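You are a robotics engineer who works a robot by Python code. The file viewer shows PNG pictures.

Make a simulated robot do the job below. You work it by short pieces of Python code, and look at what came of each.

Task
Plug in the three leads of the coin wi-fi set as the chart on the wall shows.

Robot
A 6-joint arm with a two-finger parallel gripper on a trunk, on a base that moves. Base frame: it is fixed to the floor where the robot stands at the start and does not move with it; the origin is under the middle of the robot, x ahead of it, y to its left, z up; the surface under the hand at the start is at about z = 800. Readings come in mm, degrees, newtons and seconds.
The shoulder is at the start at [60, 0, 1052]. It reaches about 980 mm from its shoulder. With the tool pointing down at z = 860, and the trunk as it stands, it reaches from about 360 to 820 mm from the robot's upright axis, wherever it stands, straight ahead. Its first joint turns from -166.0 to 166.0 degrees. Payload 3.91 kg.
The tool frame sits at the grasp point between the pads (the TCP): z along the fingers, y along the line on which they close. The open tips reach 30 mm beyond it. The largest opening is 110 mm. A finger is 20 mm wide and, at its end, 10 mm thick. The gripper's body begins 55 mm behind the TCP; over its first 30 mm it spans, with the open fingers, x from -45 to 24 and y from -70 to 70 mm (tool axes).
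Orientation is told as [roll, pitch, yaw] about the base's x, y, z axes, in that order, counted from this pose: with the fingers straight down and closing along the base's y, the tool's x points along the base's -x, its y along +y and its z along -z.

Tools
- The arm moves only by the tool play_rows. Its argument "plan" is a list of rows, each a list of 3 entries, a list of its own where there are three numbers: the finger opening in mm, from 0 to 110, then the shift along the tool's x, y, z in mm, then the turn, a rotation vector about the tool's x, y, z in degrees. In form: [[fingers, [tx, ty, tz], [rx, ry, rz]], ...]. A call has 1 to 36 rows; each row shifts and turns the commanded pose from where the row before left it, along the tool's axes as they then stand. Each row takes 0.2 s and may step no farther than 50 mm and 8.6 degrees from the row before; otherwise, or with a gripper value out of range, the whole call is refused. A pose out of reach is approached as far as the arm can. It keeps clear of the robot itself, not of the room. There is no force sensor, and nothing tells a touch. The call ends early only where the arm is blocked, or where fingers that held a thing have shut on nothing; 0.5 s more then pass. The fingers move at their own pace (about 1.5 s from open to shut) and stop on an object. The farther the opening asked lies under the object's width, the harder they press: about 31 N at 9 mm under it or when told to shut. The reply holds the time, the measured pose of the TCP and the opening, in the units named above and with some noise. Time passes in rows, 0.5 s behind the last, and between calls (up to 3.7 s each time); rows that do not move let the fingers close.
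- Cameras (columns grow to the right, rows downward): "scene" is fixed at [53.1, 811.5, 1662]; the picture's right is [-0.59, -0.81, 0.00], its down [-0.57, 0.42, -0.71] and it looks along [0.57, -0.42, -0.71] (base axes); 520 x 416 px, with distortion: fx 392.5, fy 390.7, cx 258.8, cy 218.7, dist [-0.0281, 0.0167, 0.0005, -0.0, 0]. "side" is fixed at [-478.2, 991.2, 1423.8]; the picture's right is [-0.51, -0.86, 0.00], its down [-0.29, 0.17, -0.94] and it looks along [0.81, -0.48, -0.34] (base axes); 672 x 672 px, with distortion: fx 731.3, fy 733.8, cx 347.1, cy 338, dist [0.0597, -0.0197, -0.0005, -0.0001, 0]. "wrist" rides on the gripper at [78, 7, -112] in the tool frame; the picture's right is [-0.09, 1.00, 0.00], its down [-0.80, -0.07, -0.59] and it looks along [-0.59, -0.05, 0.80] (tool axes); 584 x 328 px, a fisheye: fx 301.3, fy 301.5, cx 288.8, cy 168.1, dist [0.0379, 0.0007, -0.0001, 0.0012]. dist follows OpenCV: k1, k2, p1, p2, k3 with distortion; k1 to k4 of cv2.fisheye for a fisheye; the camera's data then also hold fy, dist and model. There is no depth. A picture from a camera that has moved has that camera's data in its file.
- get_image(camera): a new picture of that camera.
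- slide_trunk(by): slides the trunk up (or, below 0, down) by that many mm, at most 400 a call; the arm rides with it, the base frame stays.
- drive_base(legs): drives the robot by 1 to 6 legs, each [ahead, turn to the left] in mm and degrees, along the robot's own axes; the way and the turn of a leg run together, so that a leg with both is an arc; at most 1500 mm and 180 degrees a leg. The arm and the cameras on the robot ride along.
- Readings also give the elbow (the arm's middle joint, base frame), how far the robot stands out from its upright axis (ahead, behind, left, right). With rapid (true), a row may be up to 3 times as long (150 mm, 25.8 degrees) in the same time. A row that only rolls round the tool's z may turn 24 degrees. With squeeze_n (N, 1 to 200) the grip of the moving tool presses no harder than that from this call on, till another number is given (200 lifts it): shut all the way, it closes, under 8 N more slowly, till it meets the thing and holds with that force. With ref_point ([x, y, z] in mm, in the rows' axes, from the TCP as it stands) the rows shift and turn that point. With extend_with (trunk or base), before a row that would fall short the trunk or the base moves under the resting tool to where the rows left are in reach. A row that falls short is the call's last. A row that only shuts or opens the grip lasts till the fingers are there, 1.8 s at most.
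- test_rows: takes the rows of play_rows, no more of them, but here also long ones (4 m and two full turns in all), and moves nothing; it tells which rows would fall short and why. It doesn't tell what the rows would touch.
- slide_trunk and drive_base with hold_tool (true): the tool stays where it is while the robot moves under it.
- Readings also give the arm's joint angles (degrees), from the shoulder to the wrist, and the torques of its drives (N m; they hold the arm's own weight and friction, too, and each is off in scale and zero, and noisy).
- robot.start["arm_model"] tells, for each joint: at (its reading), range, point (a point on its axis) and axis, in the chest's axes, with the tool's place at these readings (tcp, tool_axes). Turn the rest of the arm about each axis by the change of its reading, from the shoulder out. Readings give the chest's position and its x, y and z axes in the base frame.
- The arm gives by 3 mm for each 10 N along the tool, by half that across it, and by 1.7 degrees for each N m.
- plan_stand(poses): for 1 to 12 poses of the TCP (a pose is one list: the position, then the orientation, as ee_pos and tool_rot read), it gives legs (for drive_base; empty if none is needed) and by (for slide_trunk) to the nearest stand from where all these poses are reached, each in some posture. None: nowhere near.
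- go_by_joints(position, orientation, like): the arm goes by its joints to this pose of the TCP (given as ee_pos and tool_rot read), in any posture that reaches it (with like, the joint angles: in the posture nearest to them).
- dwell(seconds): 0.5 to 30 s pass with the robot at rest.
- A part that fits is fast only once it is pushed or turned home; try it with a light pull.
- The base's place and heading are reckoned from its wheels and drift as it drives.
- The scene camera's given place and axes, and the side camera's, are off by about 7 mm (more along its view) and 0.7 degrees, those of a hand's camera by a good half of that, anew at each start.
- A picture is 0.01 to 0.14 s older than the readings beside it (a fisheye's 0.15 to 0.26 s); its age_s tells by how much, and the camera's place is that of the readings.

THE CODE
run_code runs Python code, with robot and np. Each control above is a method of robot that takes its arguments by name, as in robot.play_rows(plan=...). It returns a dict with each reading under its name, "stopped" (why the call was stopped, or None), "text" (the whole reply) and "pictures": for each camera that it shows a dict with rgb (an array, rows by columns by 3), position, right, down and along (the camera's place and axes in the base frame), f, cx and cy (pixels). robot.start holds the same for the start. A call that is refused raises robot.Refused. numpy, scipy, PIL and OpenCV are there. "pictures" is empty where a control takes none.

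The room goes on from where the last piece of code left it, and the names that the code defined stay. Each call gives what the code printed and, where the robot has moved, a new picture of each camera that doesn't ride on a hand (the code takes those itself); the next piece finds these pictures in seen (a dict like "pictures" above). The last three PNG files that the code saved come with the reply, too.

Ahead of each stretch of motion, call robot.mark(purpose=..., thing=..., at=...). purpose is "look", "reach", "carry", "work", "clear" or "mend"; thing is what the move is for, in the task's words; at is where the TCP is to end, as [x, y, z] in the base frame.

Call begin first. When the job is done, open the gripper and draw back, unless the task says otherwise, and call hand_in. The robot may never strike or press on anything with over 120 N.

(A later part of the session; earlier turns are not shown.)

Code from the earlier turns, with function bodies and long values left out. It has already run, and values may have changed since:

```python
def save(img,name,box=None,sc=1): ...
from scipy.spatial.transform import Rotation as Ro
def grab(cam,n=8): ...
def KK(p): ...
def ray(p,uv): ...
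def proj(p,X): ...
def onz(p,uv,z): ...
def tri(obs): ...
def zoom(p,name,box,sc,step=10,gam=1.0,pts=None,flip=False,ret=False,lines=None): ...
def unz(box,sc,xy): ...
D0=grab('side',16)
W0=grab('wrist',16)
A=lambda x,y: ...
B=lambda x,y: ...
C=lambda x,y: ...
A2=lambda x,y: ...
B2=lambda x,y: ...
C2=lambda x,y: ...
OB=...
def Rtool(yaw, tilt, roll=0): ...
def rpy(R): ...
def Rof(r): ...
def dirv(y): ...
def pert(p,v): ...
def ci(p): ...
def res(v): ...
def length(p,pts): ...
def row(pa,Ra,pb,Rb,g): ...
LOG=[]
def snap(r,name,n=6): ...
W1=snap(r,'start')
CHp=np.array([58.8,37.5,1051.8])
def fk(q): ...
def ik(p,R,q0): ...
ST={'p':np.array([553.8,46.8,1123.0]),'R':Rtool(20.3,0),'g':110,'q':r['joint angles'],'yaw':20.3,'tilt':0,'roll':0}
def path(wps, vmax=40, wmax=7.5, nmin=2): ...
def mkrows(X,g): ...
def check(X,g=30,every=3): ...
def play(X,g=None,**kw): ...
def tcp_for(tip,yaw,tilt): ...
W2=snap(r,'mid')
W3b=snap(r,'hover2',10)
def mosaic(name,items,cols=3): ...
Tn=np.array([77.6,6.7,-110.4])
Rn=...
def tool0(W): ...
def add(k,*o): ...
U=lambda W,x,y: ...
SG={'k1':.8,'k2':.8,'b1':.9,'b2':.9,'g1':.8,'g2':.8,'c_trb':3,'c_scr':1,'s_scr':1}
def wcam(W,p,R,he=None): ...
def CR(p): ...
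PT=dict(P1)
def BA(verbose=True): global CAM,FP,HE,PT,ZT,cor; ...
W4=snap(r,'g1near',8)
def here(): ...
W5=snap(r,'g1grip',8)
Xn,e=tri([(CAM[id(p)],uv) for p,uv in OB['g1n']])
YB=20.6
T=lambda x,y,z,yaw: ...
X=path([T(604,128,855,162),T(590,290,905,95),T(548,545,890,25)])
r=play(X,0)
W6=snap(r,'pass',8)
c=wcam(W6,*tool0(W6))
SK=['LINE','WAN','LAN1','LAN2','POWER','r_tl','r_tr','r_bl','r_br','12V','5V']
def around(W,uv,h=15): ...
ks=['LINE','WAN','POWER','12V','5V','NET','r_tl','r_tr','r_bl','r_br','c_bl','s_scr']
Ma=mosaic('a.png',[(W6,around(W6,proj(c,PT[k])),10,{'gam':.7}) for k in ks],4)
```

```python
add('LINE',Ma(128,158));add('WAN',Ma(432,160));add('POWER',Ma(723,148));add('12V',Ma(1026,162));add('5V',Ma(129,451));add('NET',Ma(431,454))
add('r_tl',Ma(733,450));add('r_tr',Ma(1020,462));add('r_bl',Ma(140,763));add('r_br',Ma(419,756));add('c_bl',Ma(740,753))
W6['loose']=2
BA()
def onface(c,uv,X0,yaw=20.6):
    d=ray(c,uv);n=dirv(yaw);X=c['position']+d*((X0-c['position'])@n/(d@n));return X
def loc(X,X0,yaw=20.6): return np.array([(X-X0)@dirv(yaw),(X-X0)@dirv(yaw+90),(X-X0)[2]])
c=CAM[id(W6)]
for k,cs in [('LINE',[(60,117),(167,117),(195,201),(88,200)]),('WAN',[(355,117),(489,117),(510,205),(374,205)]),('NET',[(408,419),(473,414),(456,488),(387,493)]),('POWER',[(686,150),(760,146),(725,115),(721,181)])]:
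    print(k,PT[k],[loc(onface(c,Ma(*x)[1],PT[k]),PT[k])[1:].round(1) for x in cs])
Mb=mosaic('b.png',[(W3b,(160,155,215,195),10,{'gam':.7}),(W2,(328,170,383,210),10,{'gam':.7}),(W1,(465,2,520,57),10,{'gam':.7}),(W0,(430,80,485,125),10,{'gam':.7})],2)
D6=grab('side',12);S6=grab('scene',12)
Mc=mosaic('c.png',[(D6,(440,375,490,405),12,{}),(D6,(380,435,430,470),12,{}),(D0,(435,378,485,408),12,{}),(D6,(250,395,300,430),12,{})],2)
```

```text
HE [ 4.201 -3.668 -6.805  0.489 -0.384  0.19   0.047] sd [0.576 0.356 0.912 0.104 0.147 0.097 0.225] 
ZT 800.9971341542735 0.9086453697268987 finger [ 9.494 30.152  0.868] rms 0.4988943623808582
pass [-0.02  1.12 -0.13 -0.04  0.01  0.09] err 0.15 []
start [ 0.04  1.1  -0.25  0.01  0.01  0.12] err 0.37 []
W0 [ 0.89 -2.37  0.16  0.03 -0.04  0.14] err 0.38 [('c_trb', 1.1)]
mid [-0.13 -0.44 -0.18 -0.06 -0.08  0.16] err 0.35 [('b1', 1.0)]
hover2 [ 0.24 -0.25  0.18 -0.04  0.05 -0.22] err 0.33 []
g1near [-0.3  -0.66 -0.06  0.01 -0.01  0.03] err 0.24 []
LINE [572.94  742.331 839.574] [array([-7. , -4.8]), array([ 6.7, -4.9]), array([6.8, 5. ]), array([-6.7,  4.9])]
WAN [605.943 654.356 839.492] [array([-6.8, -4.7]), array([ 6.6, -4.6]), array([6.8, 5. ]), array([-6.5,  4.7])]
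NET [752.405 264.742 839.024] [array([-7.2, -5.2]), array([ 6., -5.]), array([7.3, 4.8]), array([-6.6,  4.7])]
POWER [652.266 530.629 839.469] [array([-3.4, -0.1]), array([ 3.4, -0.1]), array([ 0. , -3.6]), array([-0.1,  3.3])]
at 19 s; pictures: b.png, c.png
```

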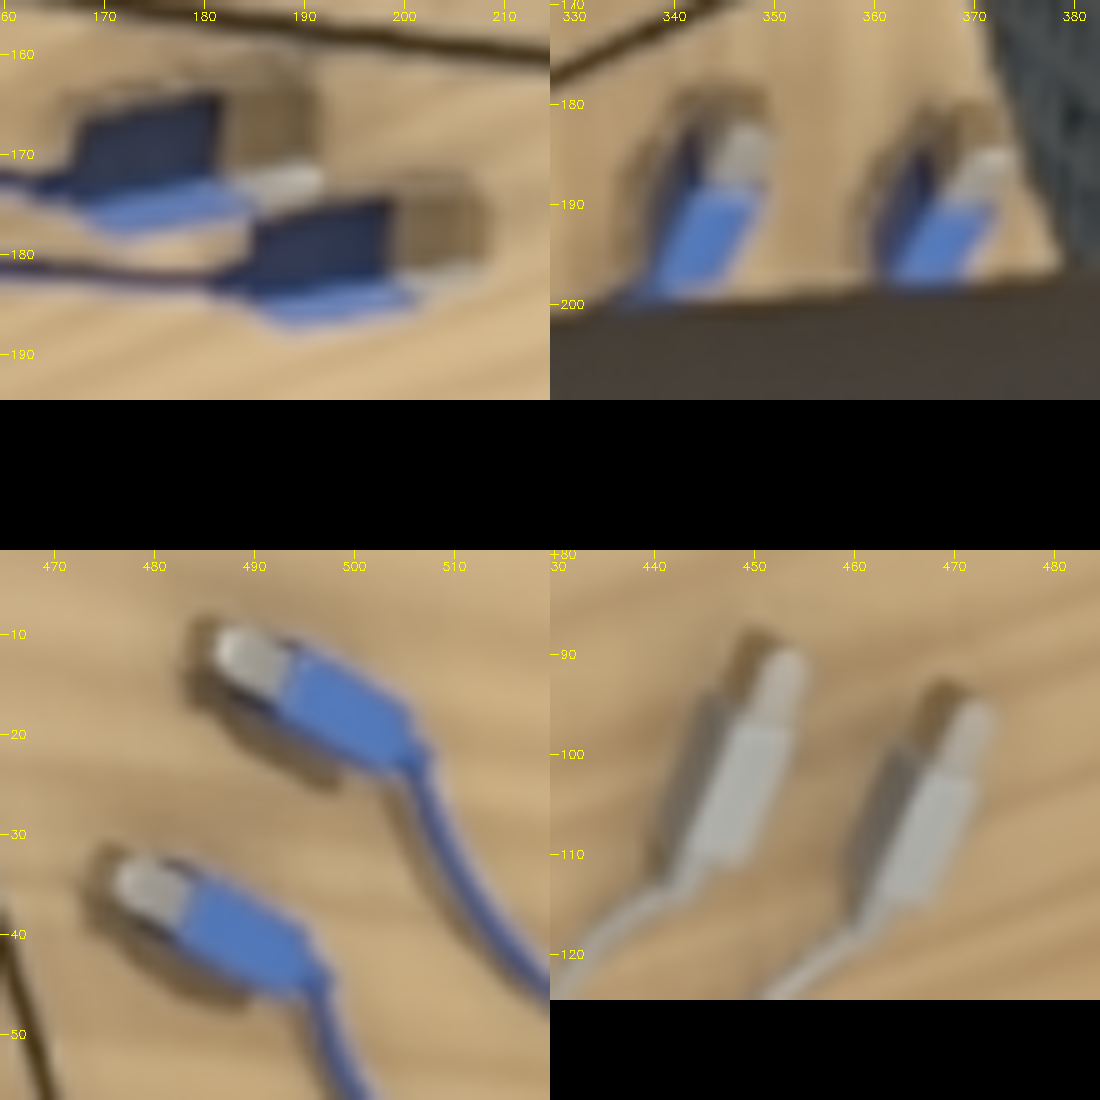

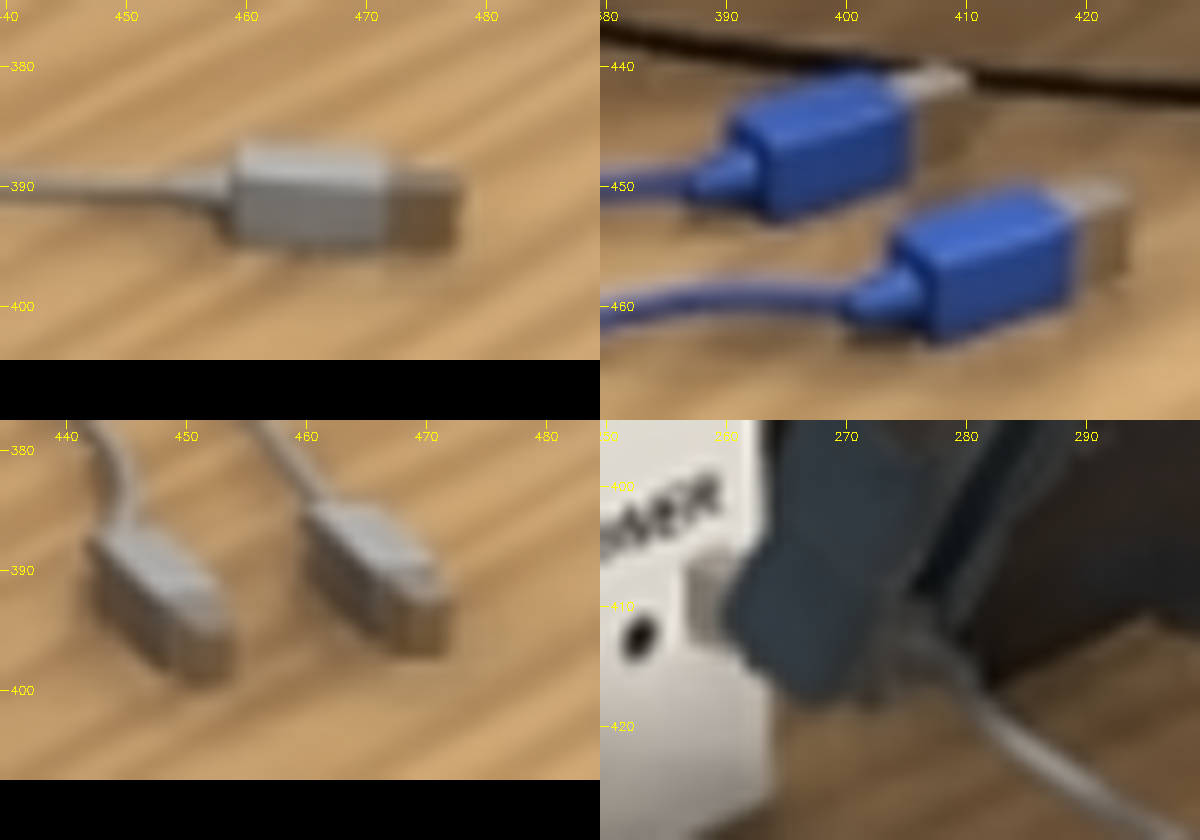

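```python
print(r['chest position'],r['trunk travel left (down, up)'])
z0=CHp[2]
for dz in [0,-70,-150]:
    CHp[2]=z0+dz;print(dz)
    for k,X,y,t in [('here30',[548,545,808],25,30),('here0',[548,545,812],25,0)]+[(k,PT[k]-dirv(YB)*d,YB,30) for k,d in [('LINE',12),('POWER',50),('12V',50),('NET',50),('NET',12)]]+[('k2',PT['k2'],54,30),('b2',PT['b2'],-84,30),('b2',PT['b2'],-84,0),('g2',[585,210,808],-85,30)]:
        q,e=ik(tcp_for(X,y,t),Rtool(y,t),[-20,35,0,100,0,30,20]);print('  ',k,q.round(0),round(e,1))
CHp[2]=z0
```

```text
[59.0, 38.5, 1051.8] [-477.0, 133.0]
0
   here30 [-33.  46.   0. 101. -68.  15.  92.] 0.0
   here0 [-28.  54.   0.  77.   0.  50.  23.] 0.0
   LINE [-42.  65.   0.  53. -30.  42.  60.] 0.0
   POWER [-27.  44.   0.  98. -52.  17.  74.] 0.0
   12V [-12.  40.   0. 108. -66.   6.  76.] 0.0
   NET [   3.   39.    0.  110. -121.   -2.  118.] 0.0
   NET [  3.  42.   0. 103.  17.   5. -20.] 0.0
   k2 [-10.  39.   0. 120. -60. -13.  39.] 0.0
   b2 [-33.  42.   0. 111. -25.  53. 157.] 0.0
   b2 [-22.  32.   0. 126.   0.  22. 126.] 0.0
   g2 [-10.  45.   0. 104. -36.  51. 143.] 0.0
-70
   here30 [-33.  39.   0. 101. -47.  19.  71.] 0.0
   here0 [-28.  48.   0.  76.   0.  56.  23.] 0.0
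   LINE [-42.  60.   0.  52. -27.  47.  56.] 0.0
   POWER [-27.  37.   0.  97. -37.  22.  58.] 0.0
   12V [-12.  32.   0. 108. -29.  12.  39.] 0.0
   NET [  3.  31.   0. 110.  11.  10. -14.] 0.0
   NET [  3.  35.   0. 102.   7.  13. -10.] 0.0
   k2 [ -10.   30.    0.  120.   80.   12. -100.] 0.0
   b2 [-33.  34.   0. 111. -23.  60. 154.] 0.0
   b2 [-22.  23.   0. 125.   0.  32. 126.] 0.0
   g2 [-10.  37.   0. 104. -33.  57. 138.] 0.0
-150
   here30 [-33.  31.   0.  99. -33.  26.  55.] 0.0
   here0 [-28.  43.   0.  72.   0.  65.  23.] 0.0
   LINE [-42.  56.   0.  47. -24.  55.  52.] 0.0
   POWER [-27.  31.   0.  94. -27.  30.  47.] 0.0
   12V [-12.  25.   0. 105. -16.  22.  25.] 0.0
   NET [  3.  24.   0. 106.   5.  20.  -8.] 0.0
   NET [ 3. 28.  0. 99.  4. 23. -7.] 0.0
   k2 [-10.  21.   0. 118.  41.  17. -61.] 0.0
   b2 [-33.  26.   0. 109. -21.  69. 149.] 0.0
   b2 [-22.  14.   0. 122.   0.  44. 126.] 0.0
   g2 [-10.  30.   0. 102. -30.  65. 132.] 0.0
at 19 s; pictures: none, as the robot has not moved
```

```python
robot.mark(purpose='carry',thing='grey lead, first plug: rest it on the table to turn it flat',at=[float(x) for x in tcp_for([528,610,808.5],35,30).round()])
r=robot.slide_trunk(by=-150,hold_tool=True);print(r['text'])
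CHp[2]=r['chest position'][2];ST['q']=r['joint angles']
print(fk(r['joint angles'])[0]-ST['p'],np.array(r['ee_pos'])-ST['p'])
r=play(path([T(530,604,835,34),T(528,610,815,35)],vmax=30),0)
```

```text
time_s: 21.6
ee_pos: [535.6, 535.5, 915.5]
tool_rot: [-0.1, -29.8, 25.2]
opening: 11.9
joint angles: [-32.8, 25.5, 0.0, 95.1, -24.1, 34.9, 44.7]
joint torques: [0.96, -19.79, -0.4, -6.81, -0.24, -0.45, -0.01]
elbow: [241.2, 223.7, 1247.9]
trunk travel left (down, up): [-327.0, 283.0]
robot x, y, heading: [60.5, 34.8, 20.3]
stands out: [644.0, 260.0, 358.0, 263.0]
chest position: [59.7, 38.9, 904.0]
chest axes: [[0.9382, 0.3461, -0.0001], [-0.3461, 0.9382, 0.0], [0.0001, 0.0001, 1.0]]
[-0.31  -1.883 -0.535] [ 1.195 -3.161 -0.481]
t 23.2 stopped None rows 6 open 11.9 cmd [515.71 601.4  840.98  35.    30.     0.  ] 
 meas-cmd [-0.21 -0.8  -2.58] [0.08 0.18 0.1 ] fk-cmd [-1.72 -3.16 -2.5 ] 
 q [-36.4, 34.7, 0.0, 92.8, -24.0, 26.4, 40.8] tq [1.37, -23.31, -0.76, -6.42, 0.05, -0.35, -0.07]
at 23 s; pictures: scene, side
```

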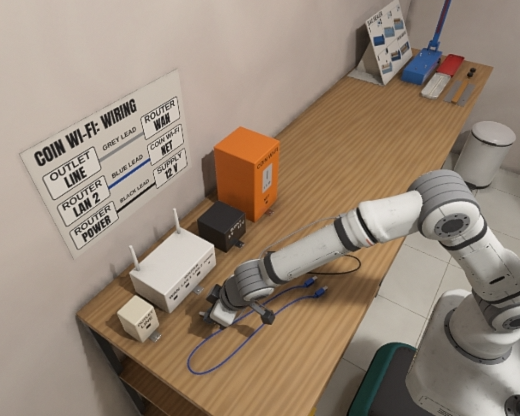

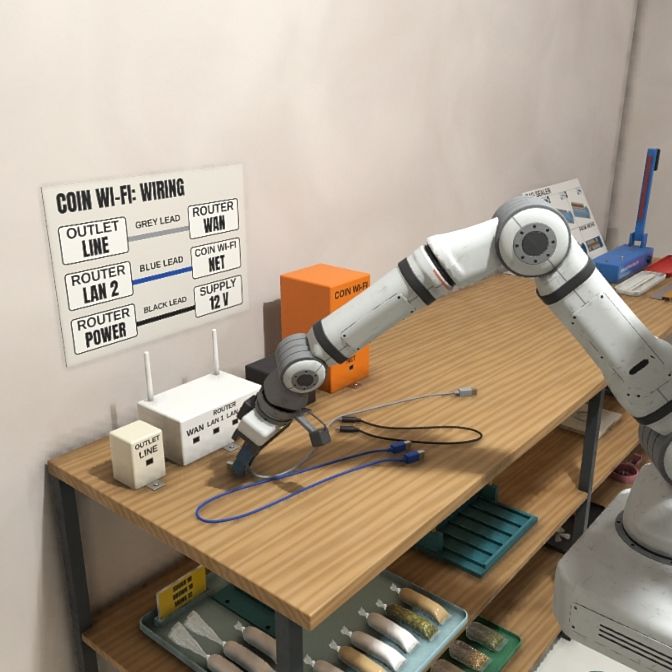

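```python
W7=snap(r,'rest',8)
c=wcam(W7,*tool0(W7));print(c['tp']-ST['p'],r['chest position'])
zoom(W7,'b.png',(0,0,584,328),2,step=50,pts=proj(c,[PT[k] for k in SK]))
```

```text
[-0.94  -1.896 -3.073] [59.8, 39.0, 904.0]
at 23 s; pictures: b.png
```

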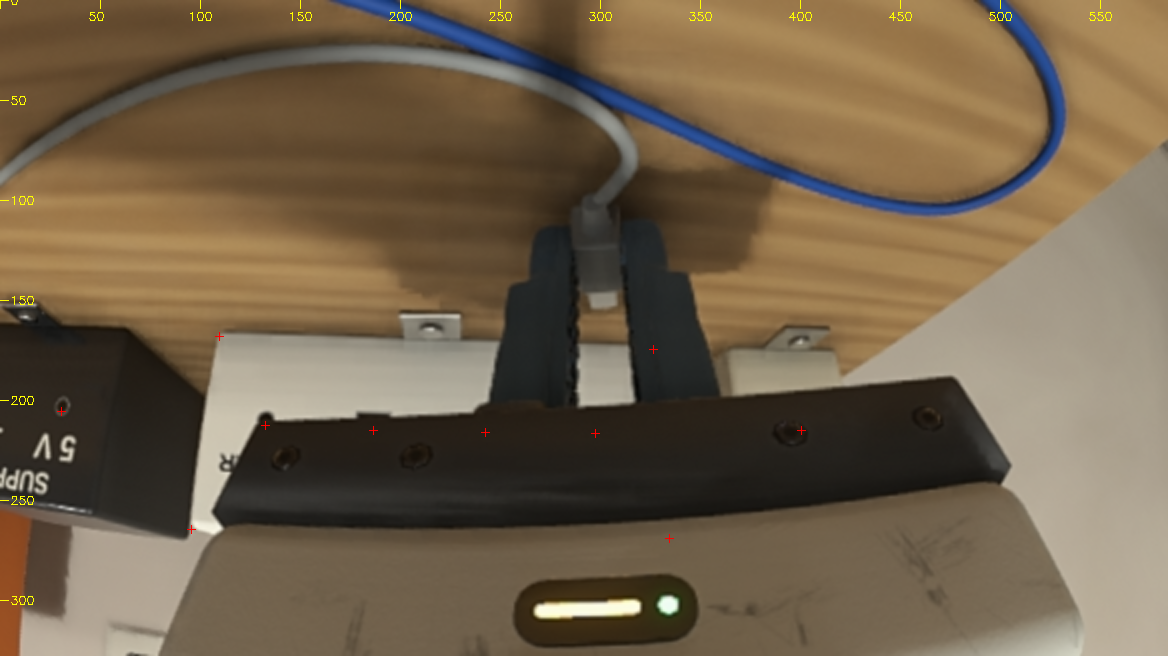

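```python
def fkr(r):
    a,b=fk(r['joint angles']);return a-CHp+np.array(r['chest position']),b
def tool0(W):
    r=W['r'];Rs=[Rof(r['tool_rot']),CR(W)@Rn.T];ps=[np.array(r['ee_pos'])]
    if W is not W0:
        a,b=fkr(r);Rs.append(b);ps.append(a)
    R=Ro.from_matrix(Rs).mean().as_matrix()
    ps.append(W['position']-R@Tn)
    W['dbg']=(np.array(ps)-np.mean(ps,0)).round(1).tolist(),[np.degrees(Ro.from_matrix(x@R.T).as_rotvec()).round(2).tolist() for x in Rs]
    return np.mean(ps,0),R
CHp[:]=[59.7,38.9,904];CHR=Ro.from_euler('z',20.26,degrees=True).as_matrix()
for W in LOG: 
    p,R=tool0(W);print(W['name'],W['r']['chest position'],(p-W['r']['cmd'][0]).round(1),*W['dbg'])
g={'gam':.7}
Ma=mosaic('a.png',[(W7,(190,140,240,180),8,g),(W7,(372,150,422,190),8,g),(W7,(10,180,60,220),8,g),
 (W6,(285,70,335,110),8,g),(W6,(430,75,480,115),8,g),(W7,(90,150,140,190),8,g),
 (D0,(205,425,255,465),8,g),(D0,(128,462,178,502),8,g),(W1,(520,135,584,175),6,g)],3)
```

```text
start [58.8, 38.3, 1051.8] [0.4 0.2 0.2] [[-0.3, 0.2, -0.1], [-0.0, -0.5, 0.3], [0.3, 0.3, -0.2]] [[-0.07, -0.08, 0.07], [0.03, 0.03, -0.01], [0.03, 0.04, -0.06]]
mid [58.9, 38.6, 1051.8] [2.9 0.9 0.1] [[-0.1, 0.2, -0.4], [-0.3, 0.3, 0.6], [0.4, -0.5, -0.2]] [[-0.03, -0.03, -0.09], [0.02, 0.06, 0.01], [0.01, -0.03, 0.08]]
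hover [59.0, 38.6, 1051.8] [ 0.6 -0.5 -0.1] [[-0.7, 0.3, 1.0], [-1.2, 0.0, -0.4], [1.9, -0.3, -0.5]] [[0.01, 0.01, 0.0], [0.05, -0.01, -0.01], [-0.06, -0.0, 0.01]]
hover2 [59.0, 38.6, 1051.8] [ 0.6 -0.5 -0.1] [[-0.7, 0.3, 1.0], [-1.2, 0.0, -0.4], [1.9, -0.3, -0.5]] [[0.01, 0.01, 0.0], [0.05, -0.01, -0.01], [-0.06, -0.0, 0.01]]
g1near [59.1, 38.6, 1051.8] [-0.1  0.7 -0.8] [[-0.4, -0.5, -0.1], [-0.2, -0.1, 0.2], [0.6, 0.6, -0.1]] [[-0.03, 0.06, 0.01], [0.02, -0.05, -0.02], [0.02, -0.01, 0.01]]
g1grip [59.1, 38.6, 1051.8] [-0.2  0.1  0.3] [[-0.1, 0.5, -0.1], [-0.3, 0.0, 0.4], [0.4, -0.5, -0.3]] [[0.02, 0.07, -0.03], [-0.01, -0.0, 0.04], [-0.01, -0.07, -0.01]]
pass [59.0, 38.5, 1051.8] [ 0.4 -1.8 -2.2] [[-0.0, -1.1, 0.9], [-0.4, 0.2, 0.3], [0.4, 0.9, -1.1]] [[0.06, -0.03, -0.03], [-0.08, -0.0, -0.02], [0.02, 0.03, 0.05]]
rest [59.8, 39.0, 904.0] [-0.5 -1.5 -3.1] [[0.3, 0.7, 0.5], [0.1, -0.5, 0.6], [-0.4, -0.2, -1.1]] [[0.07, -0.02, 0.04], [-0.11, -0.02, -0.02], [0.04, 0.04, -0.02]]
at 23 s; pictures: a.png
```

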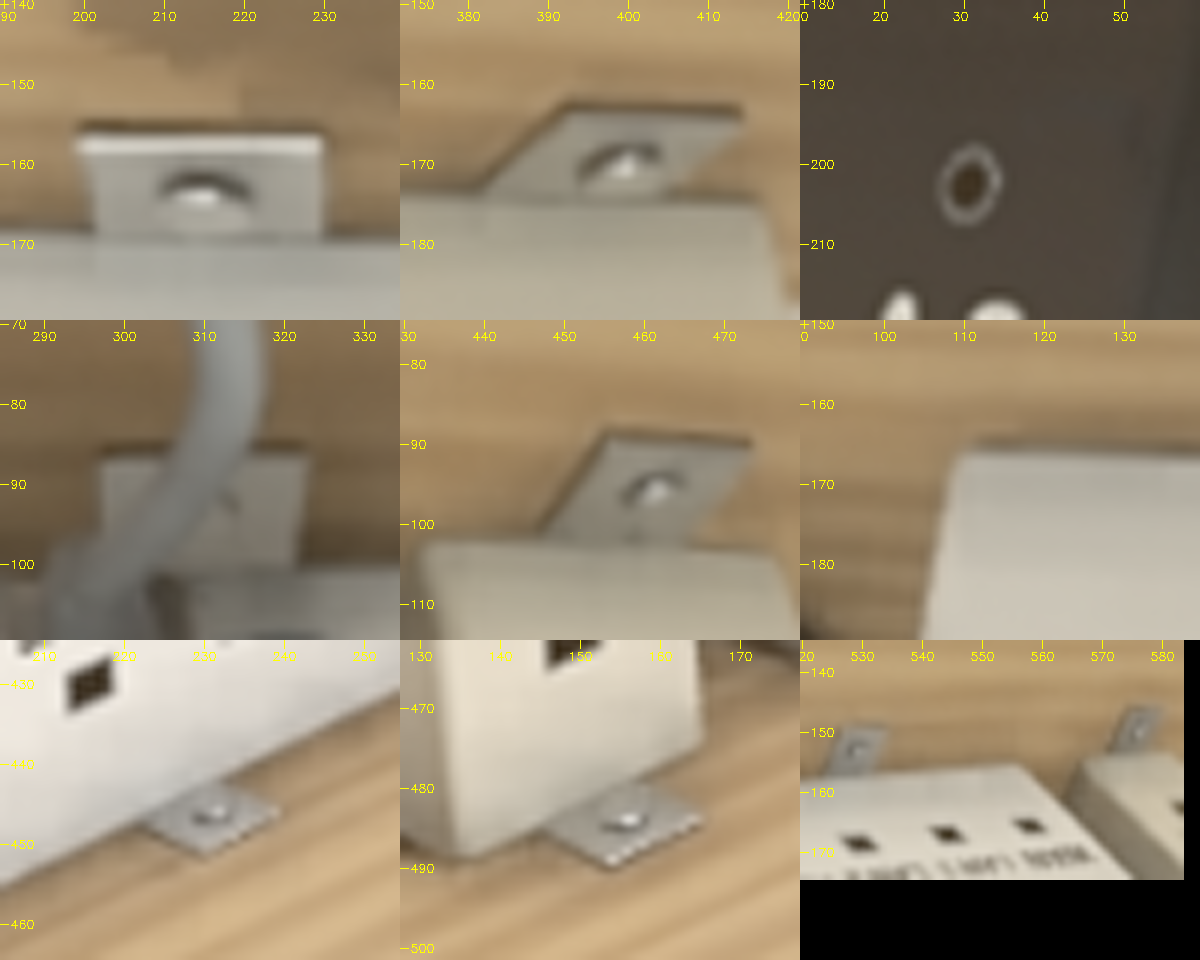

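```python
add('rt_r',Ma(76,137),Ma(100,460),Ma(281,812));add('rt_l',Ma(323,137),Ma(312,456),Ma(208,854))
add('ot_r',Ma(567,107),Ma(607,435),Ma(705,818));add('ot_l',Ma(744,117),Ma(753,446),Ma(610,865))
add('5V',Ma(970,184));add('r_br',Ma(957,449))
add('o_bl',Ma(762,202),Ma(776,552),Ma(460,860))
for k in ['rt_r','rt_l','ot_r','ot_l','o_bl']:SG[k]=.6
BA()
for k in ['rt_r','rt_l','ot_r','ot_l','o_bl','r_bl','r_br','c_bl','LINE','WAN']:print(k,PT[k])
print(CAM[id(W7)]['tp']-ST['p'])
```

```text
HE [ 4.243 -3.567 -7.125  0.518 -0.345  0.195  0.144] sd [0.563 0.321 0.904 0.095 0.14  0.09  0.215] 
ZT 800.4765275734765 0.8512857537856174 finger [ 9.497 30.098  0.888] rms 0.5033003549919876
pass [ 0.23  1.2  -1.12 -0.07  0.01  0.09] err 0.19 []
start [ 0.    1.33 -0.29 -0.01  0.02  0.11] err 0.36 []
W0 [ 0.92 -1.88  0.18  0.03 -0.04  0.13] err 0.4 [('c_trb', 1.1)]
mid [-0.16 -0.51 -0.39 -0.07 -0.03  0.15] err 0.36 [('b1', 1.0)]
rest [-0.08  0.07  1.05 -0.01 -0.05  0.01] err 0.16 []
hover2 [ 0.27 -0.34  0.03 -0.06  0.04 -0.21] err 0.33 []
g1near [-0.26 -0.77 -0.3  -0.01 -0.01  0.03] err 0.24 []
rt_r [614.257 574.209 800.643]
rt_l [604.314 595.912 801.018]
ot_r [557.582 723.803 800.233]
ot_l [549.481 745.205 800.549]
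o_bl [565.393 769.951 800.604]
r_bl [597.541 680.916 800.836]
r_br [663.686 505.079 800.841]
c_bl [731.263 325.533 800.421]
LINE [573.443 742.419 838.395]
WAN [606.273 654.417 838.526]
[-0.548 -1.439 -2.028]
at 23 s; pictures: none, as the robot has not moved
```

```python
def rebase(W): 
    ST['p']=CAM[id(W)]['tp'].copy()
def tip(): return ST['p']+ST['R'][:,2]*30
rebase(W7);t0=tip();print(t0)
X=path([T(t0[0],t0[1],808.0,35)],vmax=8)
r=play(np.vstack([X,X[-1]]),[0]*len(X)+[36])
robot.mark(purpose='work',thing='grey lead, first plug: tip it onto its flat side',at=[float(x) for x in tcp_for([t0[0],t0[1],811],35,0).round()])
r=play(path([(tcp_for([t0[0],t0[1],811],35,15),35,15),(tcp_for([t0[0],t0[1],811],35,0),35,0)]),36)
```

```text
[527.452 608.561 812.972]
t 24.5 stopped None rows 4 open 35.9 cmd [515.16 599.96 833.98  35.    30.     0.  ] 
 meas-cmd [ 0.84 -0.16  0.42] [0.16 0.23 0.05] fk-cmd [0.65 0.09 0.56] 
 q [-36.4, 35.1, 0.0, 92.8, -24.4, 26.0, 41.2] tq [0.96, -22.71, -0.37, -7.01, -0.19, -0.42, -0.09]
t 26.4 stopped None rows 7 open 35.9 cmd [527.45 608.56 841.    35.     0.     0.  ] 
 meas-cmd [1.25 0.64 0.6 ] [-0.09  0.3   0.1 ] fk-cmd [ 2.7   1.15 -0.5 ] 
 q [-32.7, 49.5, 0.0, 60.3, 0.2, 70.5, 17.9] tq [0.92, -27.98, -0.27, -7.22, -0.01, 0.05, -0.11]
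at 26 s; pictures: scene, side
```

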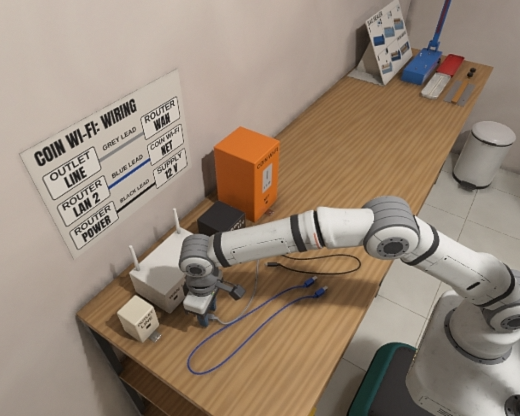

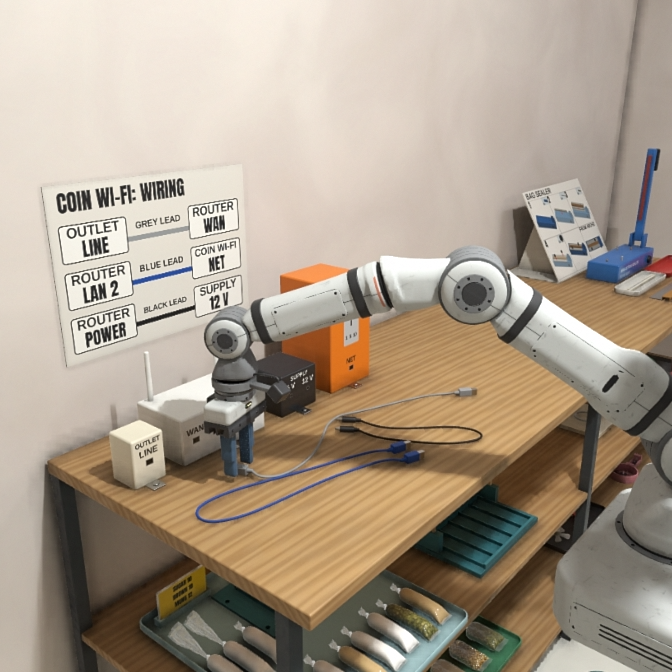

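```python
W8=snap(r,'rest0',8)
c=wcam(W8,*tool0(W8));print(c['tp']-ST['p'])
zoom(W8,'b.png',(0,0,584,328),2,step=50,pts=proj(c,[PT[k] for k in SK+['rt_r','rt_l','ot_r','ot_l']]))
Ma=mosaic('a.png',[(W8,(240,75,360,195),9,{'gam':.7})],1)
```

```text
[2.026 1.024 0.053]
at 26 s; pictures: b.png, a.png
```

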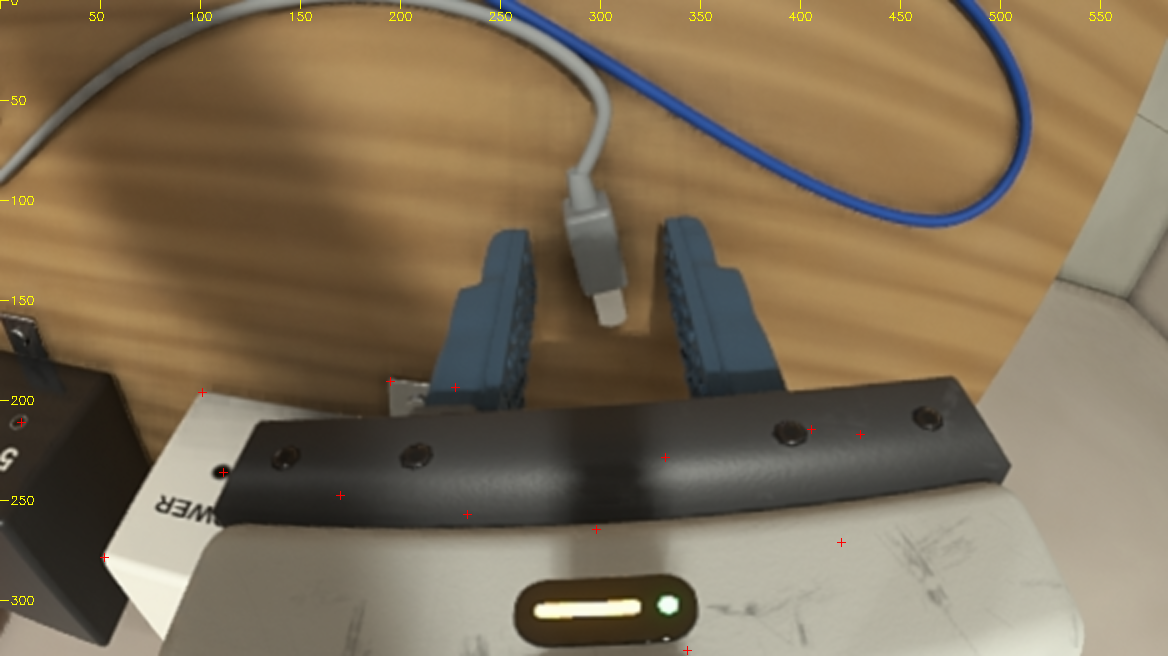

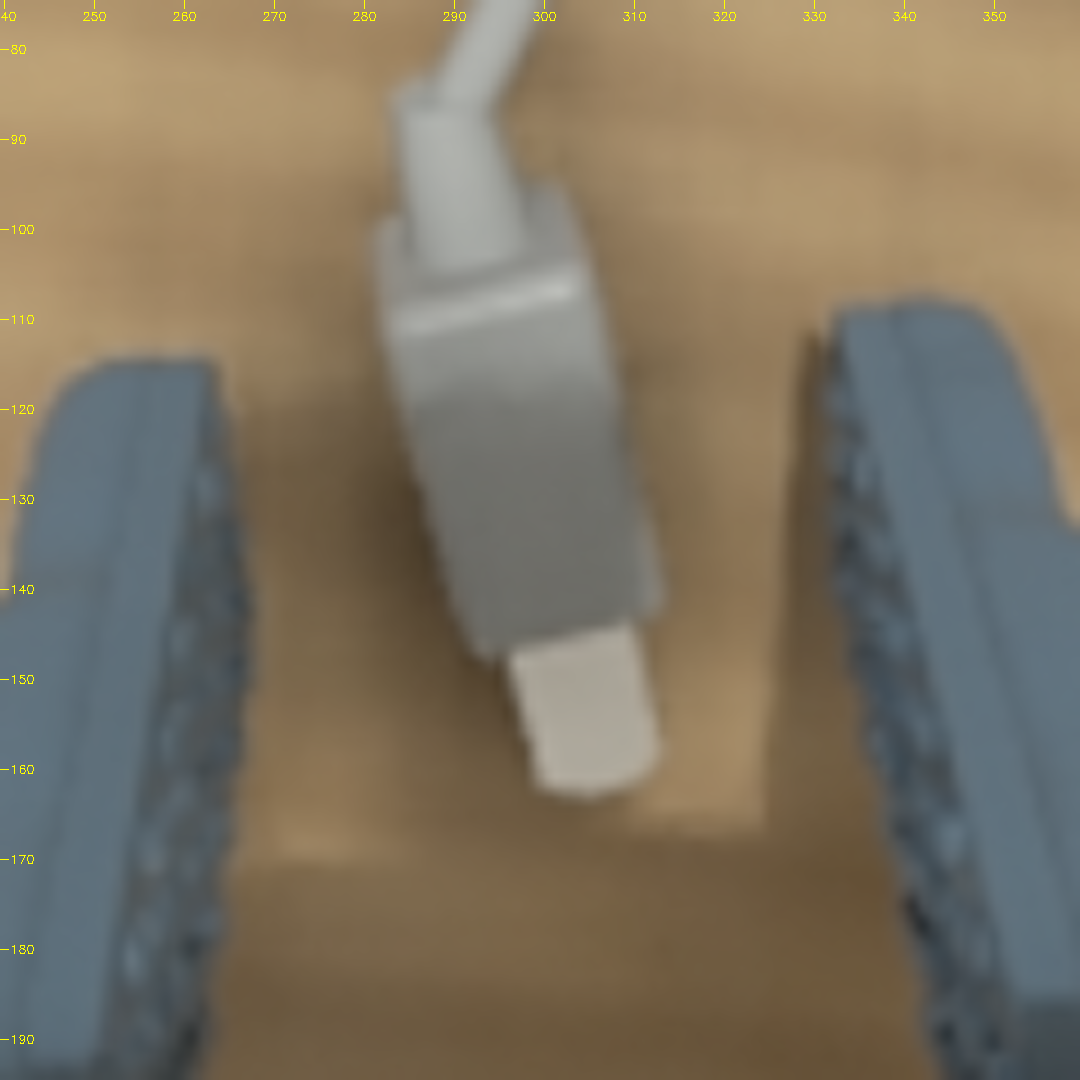

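```python
def plugpose(c,uv,ztop):
    # uv: rr, rl, fr, fl corners of the top face
    X=np.array([onz(c,u,ztop) for u in uv]);ce=X.mean(0);a=(X[2]+X[3]-X[0]-X[1])/2
    yaw=np.degrees(np.arctan2(a[1],a[0]))
    print('centre',ce.round(1),'yaw',round(yaw,1),'len',np.linalg.norm(a).round(1),'w',np.linalg.norm(X[0]-X[1]).round(1),np.linalg.norm(X[2]-X[3]).round(1))
    return ce,yaw
ce,yw=plugpose(c,[Ma(*x)[1] for x in [(381,322),(588,272),(474,664),(668,612)]],ZT+13.7)
ST['p']=c['tp'].copy()
def tipover(ce,yw,side,g=36,h=10.5,back=True):
    # side=-1: tip to the plug's right, +1: to its left
    l=dirv(yw+90)*side;b=np.array([ce[0],ce[1],ZT+h+30])+l*(g/2-6)
    pts=[(-7,0),(-2.5,0),(0.3,0),(3,1.8),(6,3.6),(9.5,4.9),(13,5.5),(16,5.7)]
    return np.array([np.r_[b+l*a+[0,0,z],yw,0,0] for a,z in pts])
r=play(tipover(ce+dirv(yw)*0,yw,-1),36)
```

```text
centre [528.2 608.5 814.2] yaw 43.2 len 24.3 w 12.5 12.8
t 28.2 stopped None rows 8 open 35.9 cmd [547.39 588.11 846.68  43.18   0.     0.  ] 
 meas-cmd [-2.59  0.49 -0.88] [0.21 0.06 0.12] fk-cmd [-1.62  0.81 -0.37] 
 q [-30.6, 47.7, 0.0, 62.8, 0.2, 69.3, 7.5] tq [0.89, -26.83, -0.59, -7.1, 0.01, 0.1, -0.08]
at 28 s; pictures: scene, side
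```

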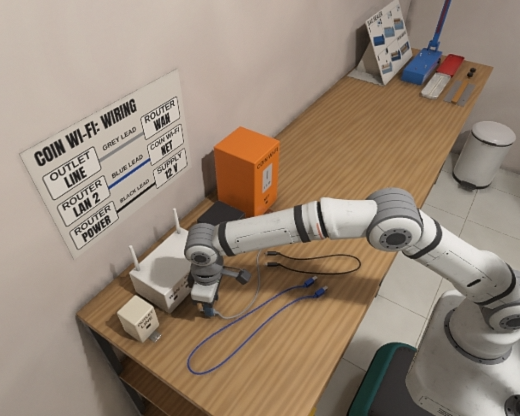

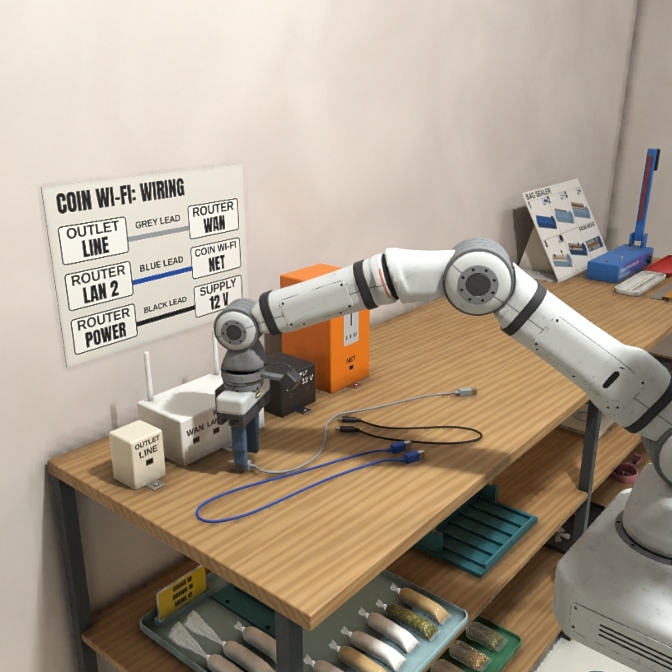

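```python
W9=snap(r,'tipped',8)
c=wcam(W9,*tool0(W9));print(c['tp']-ST['p'])
zoom(W9,'b.png',(0,0,584,328),2,step=50)
Ma=mosaic('a.png',[(W9,(260,65,380,185),9,{'gam':.7})],1)
```

```text
[-2.114  0.594 -0.695]
at 28 s; pictures: b.png, a.png
```

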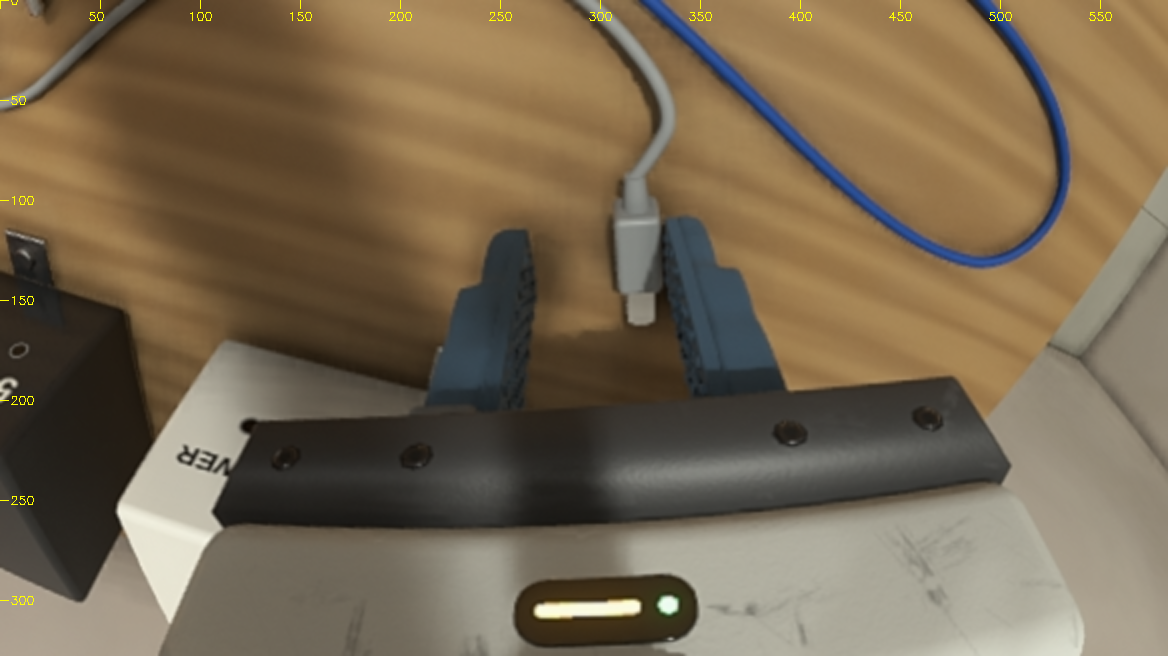

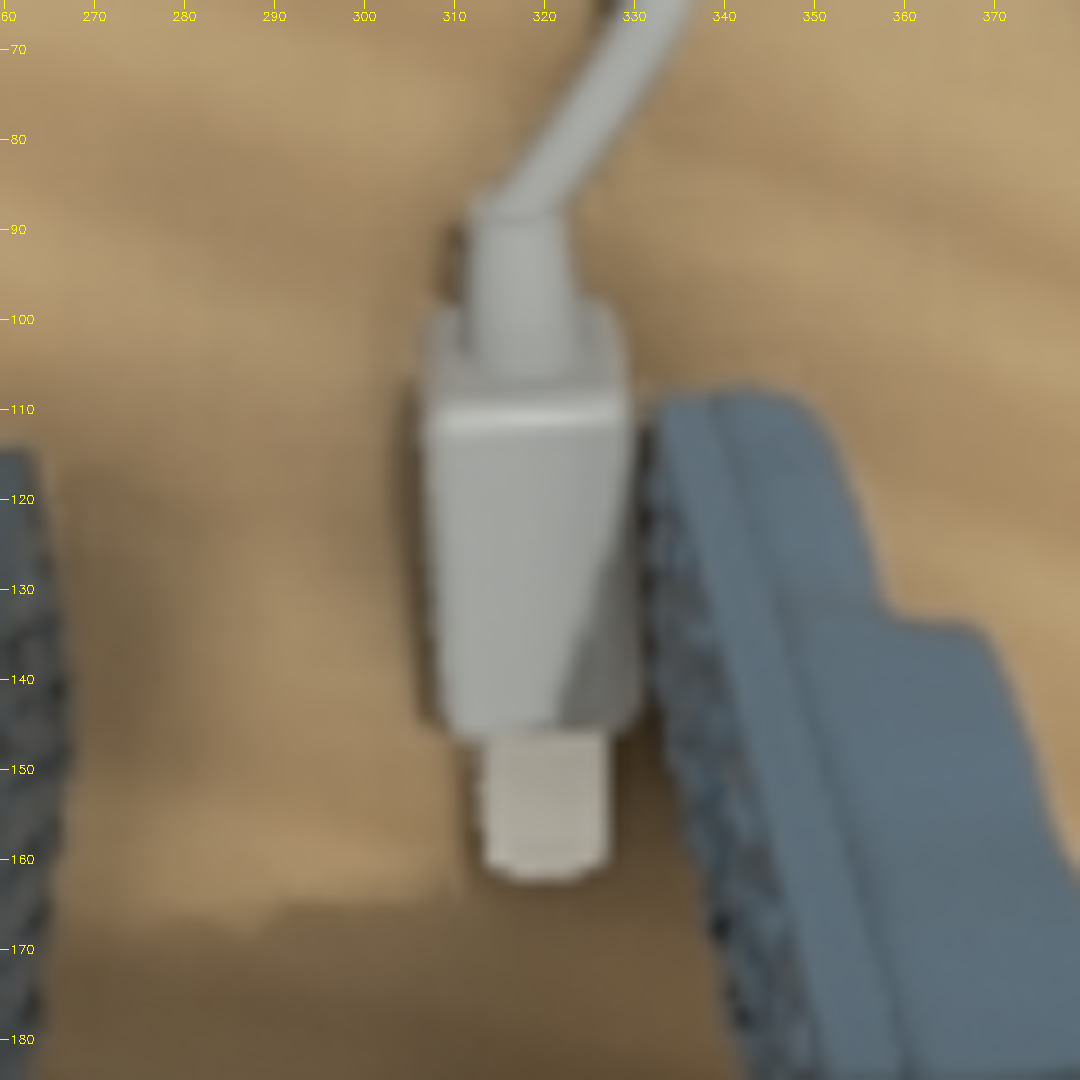

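```python
ZE=800.6;PW,PH=13.,15.
ce,yw=plugpose(c,[Ma(*x)[1] for x in [(421,416),(631,404),(445,742),(642,728)]],ZE+14.2)
print('in tool',c['tR'].T@(ce-c['tp']))
ct=wcam(W9,np.zeros(3),np.eye(3))
for uv in [(130,211),(107,256),(478,189),(505,233),(80,327),(542,320)]:
    d=ray(ct,uv);print(uv,(ct['position']+d*(24-ct['position'][0])/d[0]).round(1))
ST['p']=c['tp'].copy()
def lean_pose(piv,yaw,side,x,z,phi):
    # fingertip centre at (x toward the tipping side, z up) from the pivot edge on the table; the hand leans by phi to that side
    R=Rtool(yaw,0,-side*phi);t=np.array([piv[0],piv[1],ZE])+dirv(yaw+90)*side*x+[0,0,z]
    return np.r_[t-R[:,2]*30,yaw,0,-side*phi]
def held_xz(s_,phi,lift=0):
    a=np.radians(phi);return -PW/2*np.cos(a)+s_*np.sin(a),PW/2*np.sin(a)+s_*np.cos(a)+lift
piv=np.array([522,604,0.])
x=lean_pose(piv,30,-1,*held_xz(10,45,.5),45);R=Rtool(*x[3:]);print(x,R[:,2],ik(x[:3],R,ST['q']))
for b in [(-45,-70,-55),(-45,-70,-105),(24,-70,-55),(0,0,-205)]:
    P=x[:3]+R@b;print(b,P.round(),loc(P,PT['WAN']).round())
```

```text
centre [539.6 599.1 814.8] yaw 43.8 len 23.6 w 12.8 12.9
in tool [-2.94  11.309 31.229]
(130, 211) [ 24.  -52.9 -56.7]
(107, 256) [ 24.  -53.1 -74.7]
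(478, 189) [ 24.   54.4 -57. ]
(505, 233) [ 24.   54.2 -74.8]
(80, 327) [ 24.  -51.7 -96.6]
(542, 320) [  24.    51.8 -100.2]
[533.844 583.486 833.98   30.      0.     45.   ] [-0.354  0.612 -0.707] (array([-18.825,  44.674,   0.   ,  80.664,  53.732,  60.005, -21.526]), np.float64(2.517987329194164e-11))
(-45, -70, -55) [617. 529. 823.] [ -34. -121.  -15.]
(-45, -70, -105) [635. 499. 859.] [ -28. -156.   20.]
(24, -70, -55) [557. 495. 823.] [-102. -132.  -15.]
(0, 0, -205) [606. 458. 979.] [ -69. -184.  140.]
at 28 s; pictures: none, as the robot has not moved
```

```python
G=tcp_for([ce[0],ce[1],811.3],yw,0)
robot.mark(purpose='mend',thing='grey lead, first plug: pinch it and roll it onto its flat side',at=[float(x) for x in G.round()])
X=path([(G,yw,0)],vmax=10)
r=play(np.vstack([X,X[-1]]),[36]*(len(X)-1)+[26,0],squeeze_n=12)
```

```text
t 30.8 stopped None rows 5 open 12.5 cmd [539.63 599.08 841.3   43.76   0.     0.  ] 
 meas-cmd [ 0.17 -1.18 -0.2 ] [ 0.21  0.07 -0.06] fk-cmd [ 1.46 -1.26 -0.58] 
 q [-31.4, 48.8, 0.0, 61.6, 0.1, 69.6, 7.8] tq [1.1, -26.36, -0.46, -6.79, 0.04, 0.03, -0.06]
at 31 s; pictures: scene, side
```

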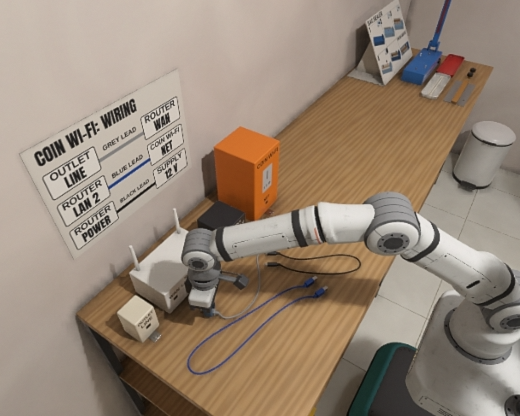

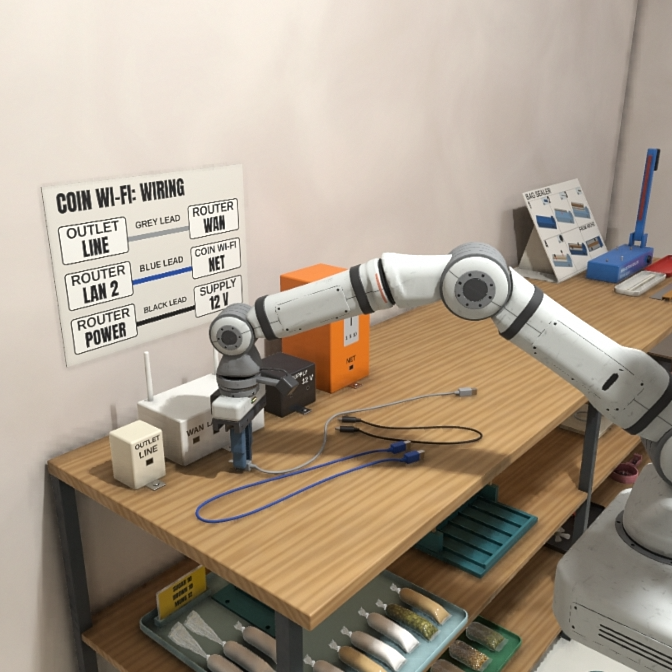

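```python
def look(name,box=(240,70,360,190),pts=None,n=8):
    global c,Ma
    W=snap(r,name,n);c=wcam(W,*tool0(W));W['c']=c;print('tool-cmd',(c['tp']-ST['p']).round(2))
    zoom(W,'b.png',(0,0,584,328),2,step=50,pts=None if pts is None else proj(c,[PT[k] for k in pts]))
    Ma=mosaic('a.png',[(W,box,8,{'gam':.7})],1)
    return W
W10=look('pinch')
```

```text
tool-cmd [ 0.99 -1.13 -0.93]
at 31 s; pictures: b.png, a.png
```

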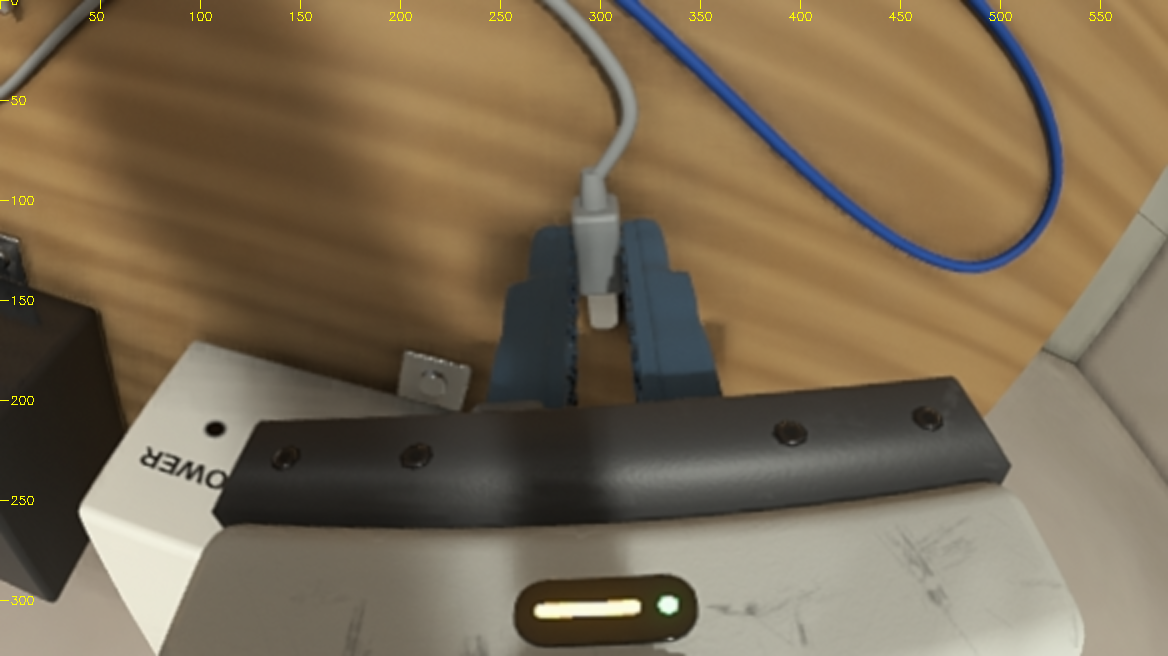

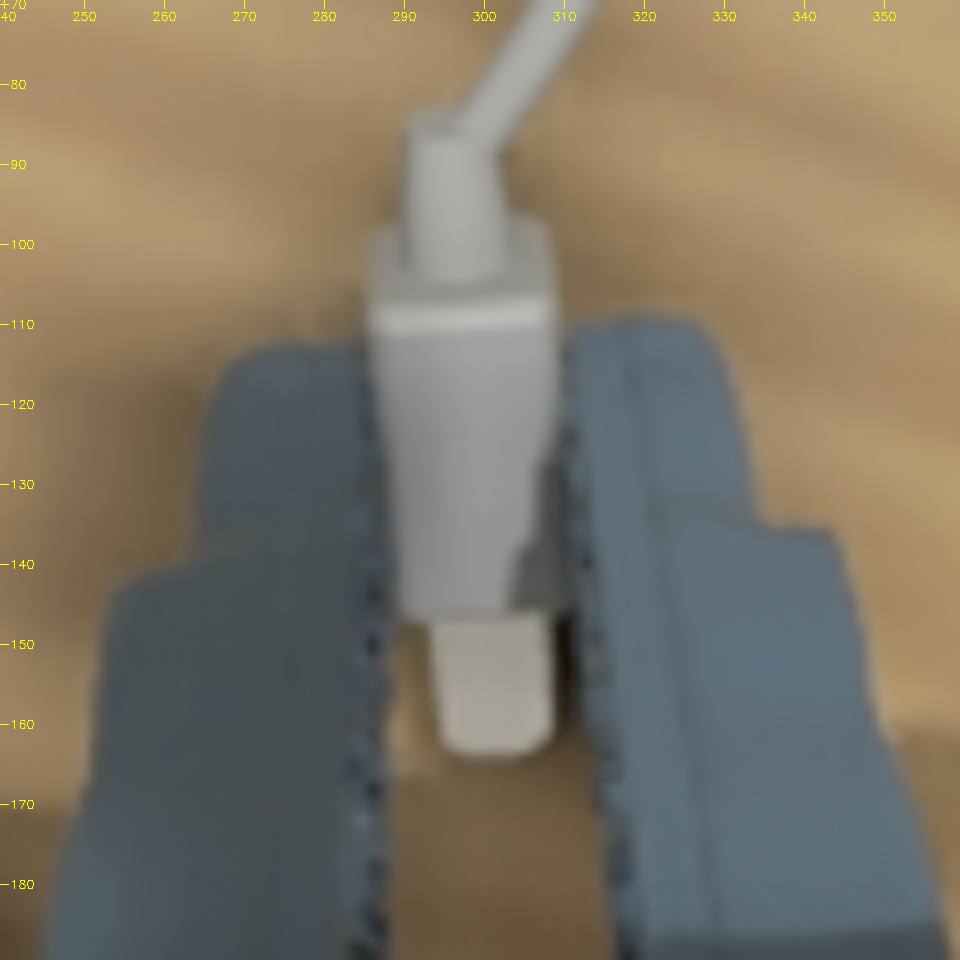

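```python
ST['p']=ST['p']+0.6*(c['tp']-ST['p'])
WP=lambda x:(x[:3],x[3],x[4],x[5])
p0=tip()+dirv(yw-90)*6.5
x1=lean_pose(.7*p0+.3*piv,39,-1,*held_xz(10,14,4),14)
x2=lean_pose(piv,31,-1,*held_xz(10,40,4),40)
x3=lean_pose(piv,30,-1,*held_xz(10,47,2),47)
robot.mark(purpose='work',thing='grey lead, first plug: roll it onto its flat side',at=[float(x) for x in x3[:3].round()])
r=play(path([WP(x1),WP(x2),WP(x3)],wmax=6),0)
```

```text
t 33.5 stopped None rows 11 open 12.5 cmd [534.41 582.5  834.63  30.     0.    47.  ] 
 meas-cmd [ 0.89 -1.4  -0.53] [0. 0. 0.] fk-cmd [ 0.84 -0.58  0.01] 
 q [-18.2, 44.9, 0.0, 81.0, 55.9, 60.8, -23.5] tq [0.59, -25.71, -0.25, -6.27, 0.69, 0.46, 0.0]
at 33 s; pictures: scene, side
```

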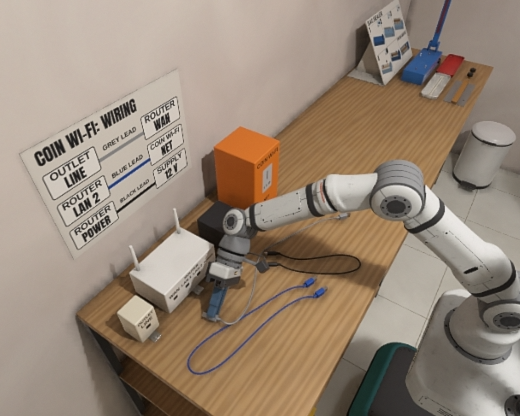

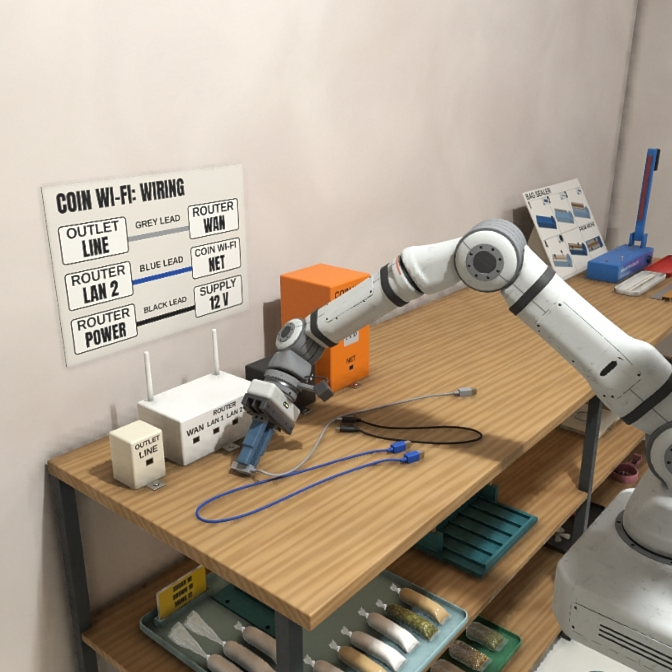

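```python
W11=look('lean',pts=SK+['rt_r','rt_l','ot_r','ot_l'])
D=grab('side',10);zoom(D,'c.png',(205,410,315,500),9)
```

```text
tool-cmd [ 0.88 -1.2  -0.64]
at 33 s; pictures: b.png, a.png, c.png
```

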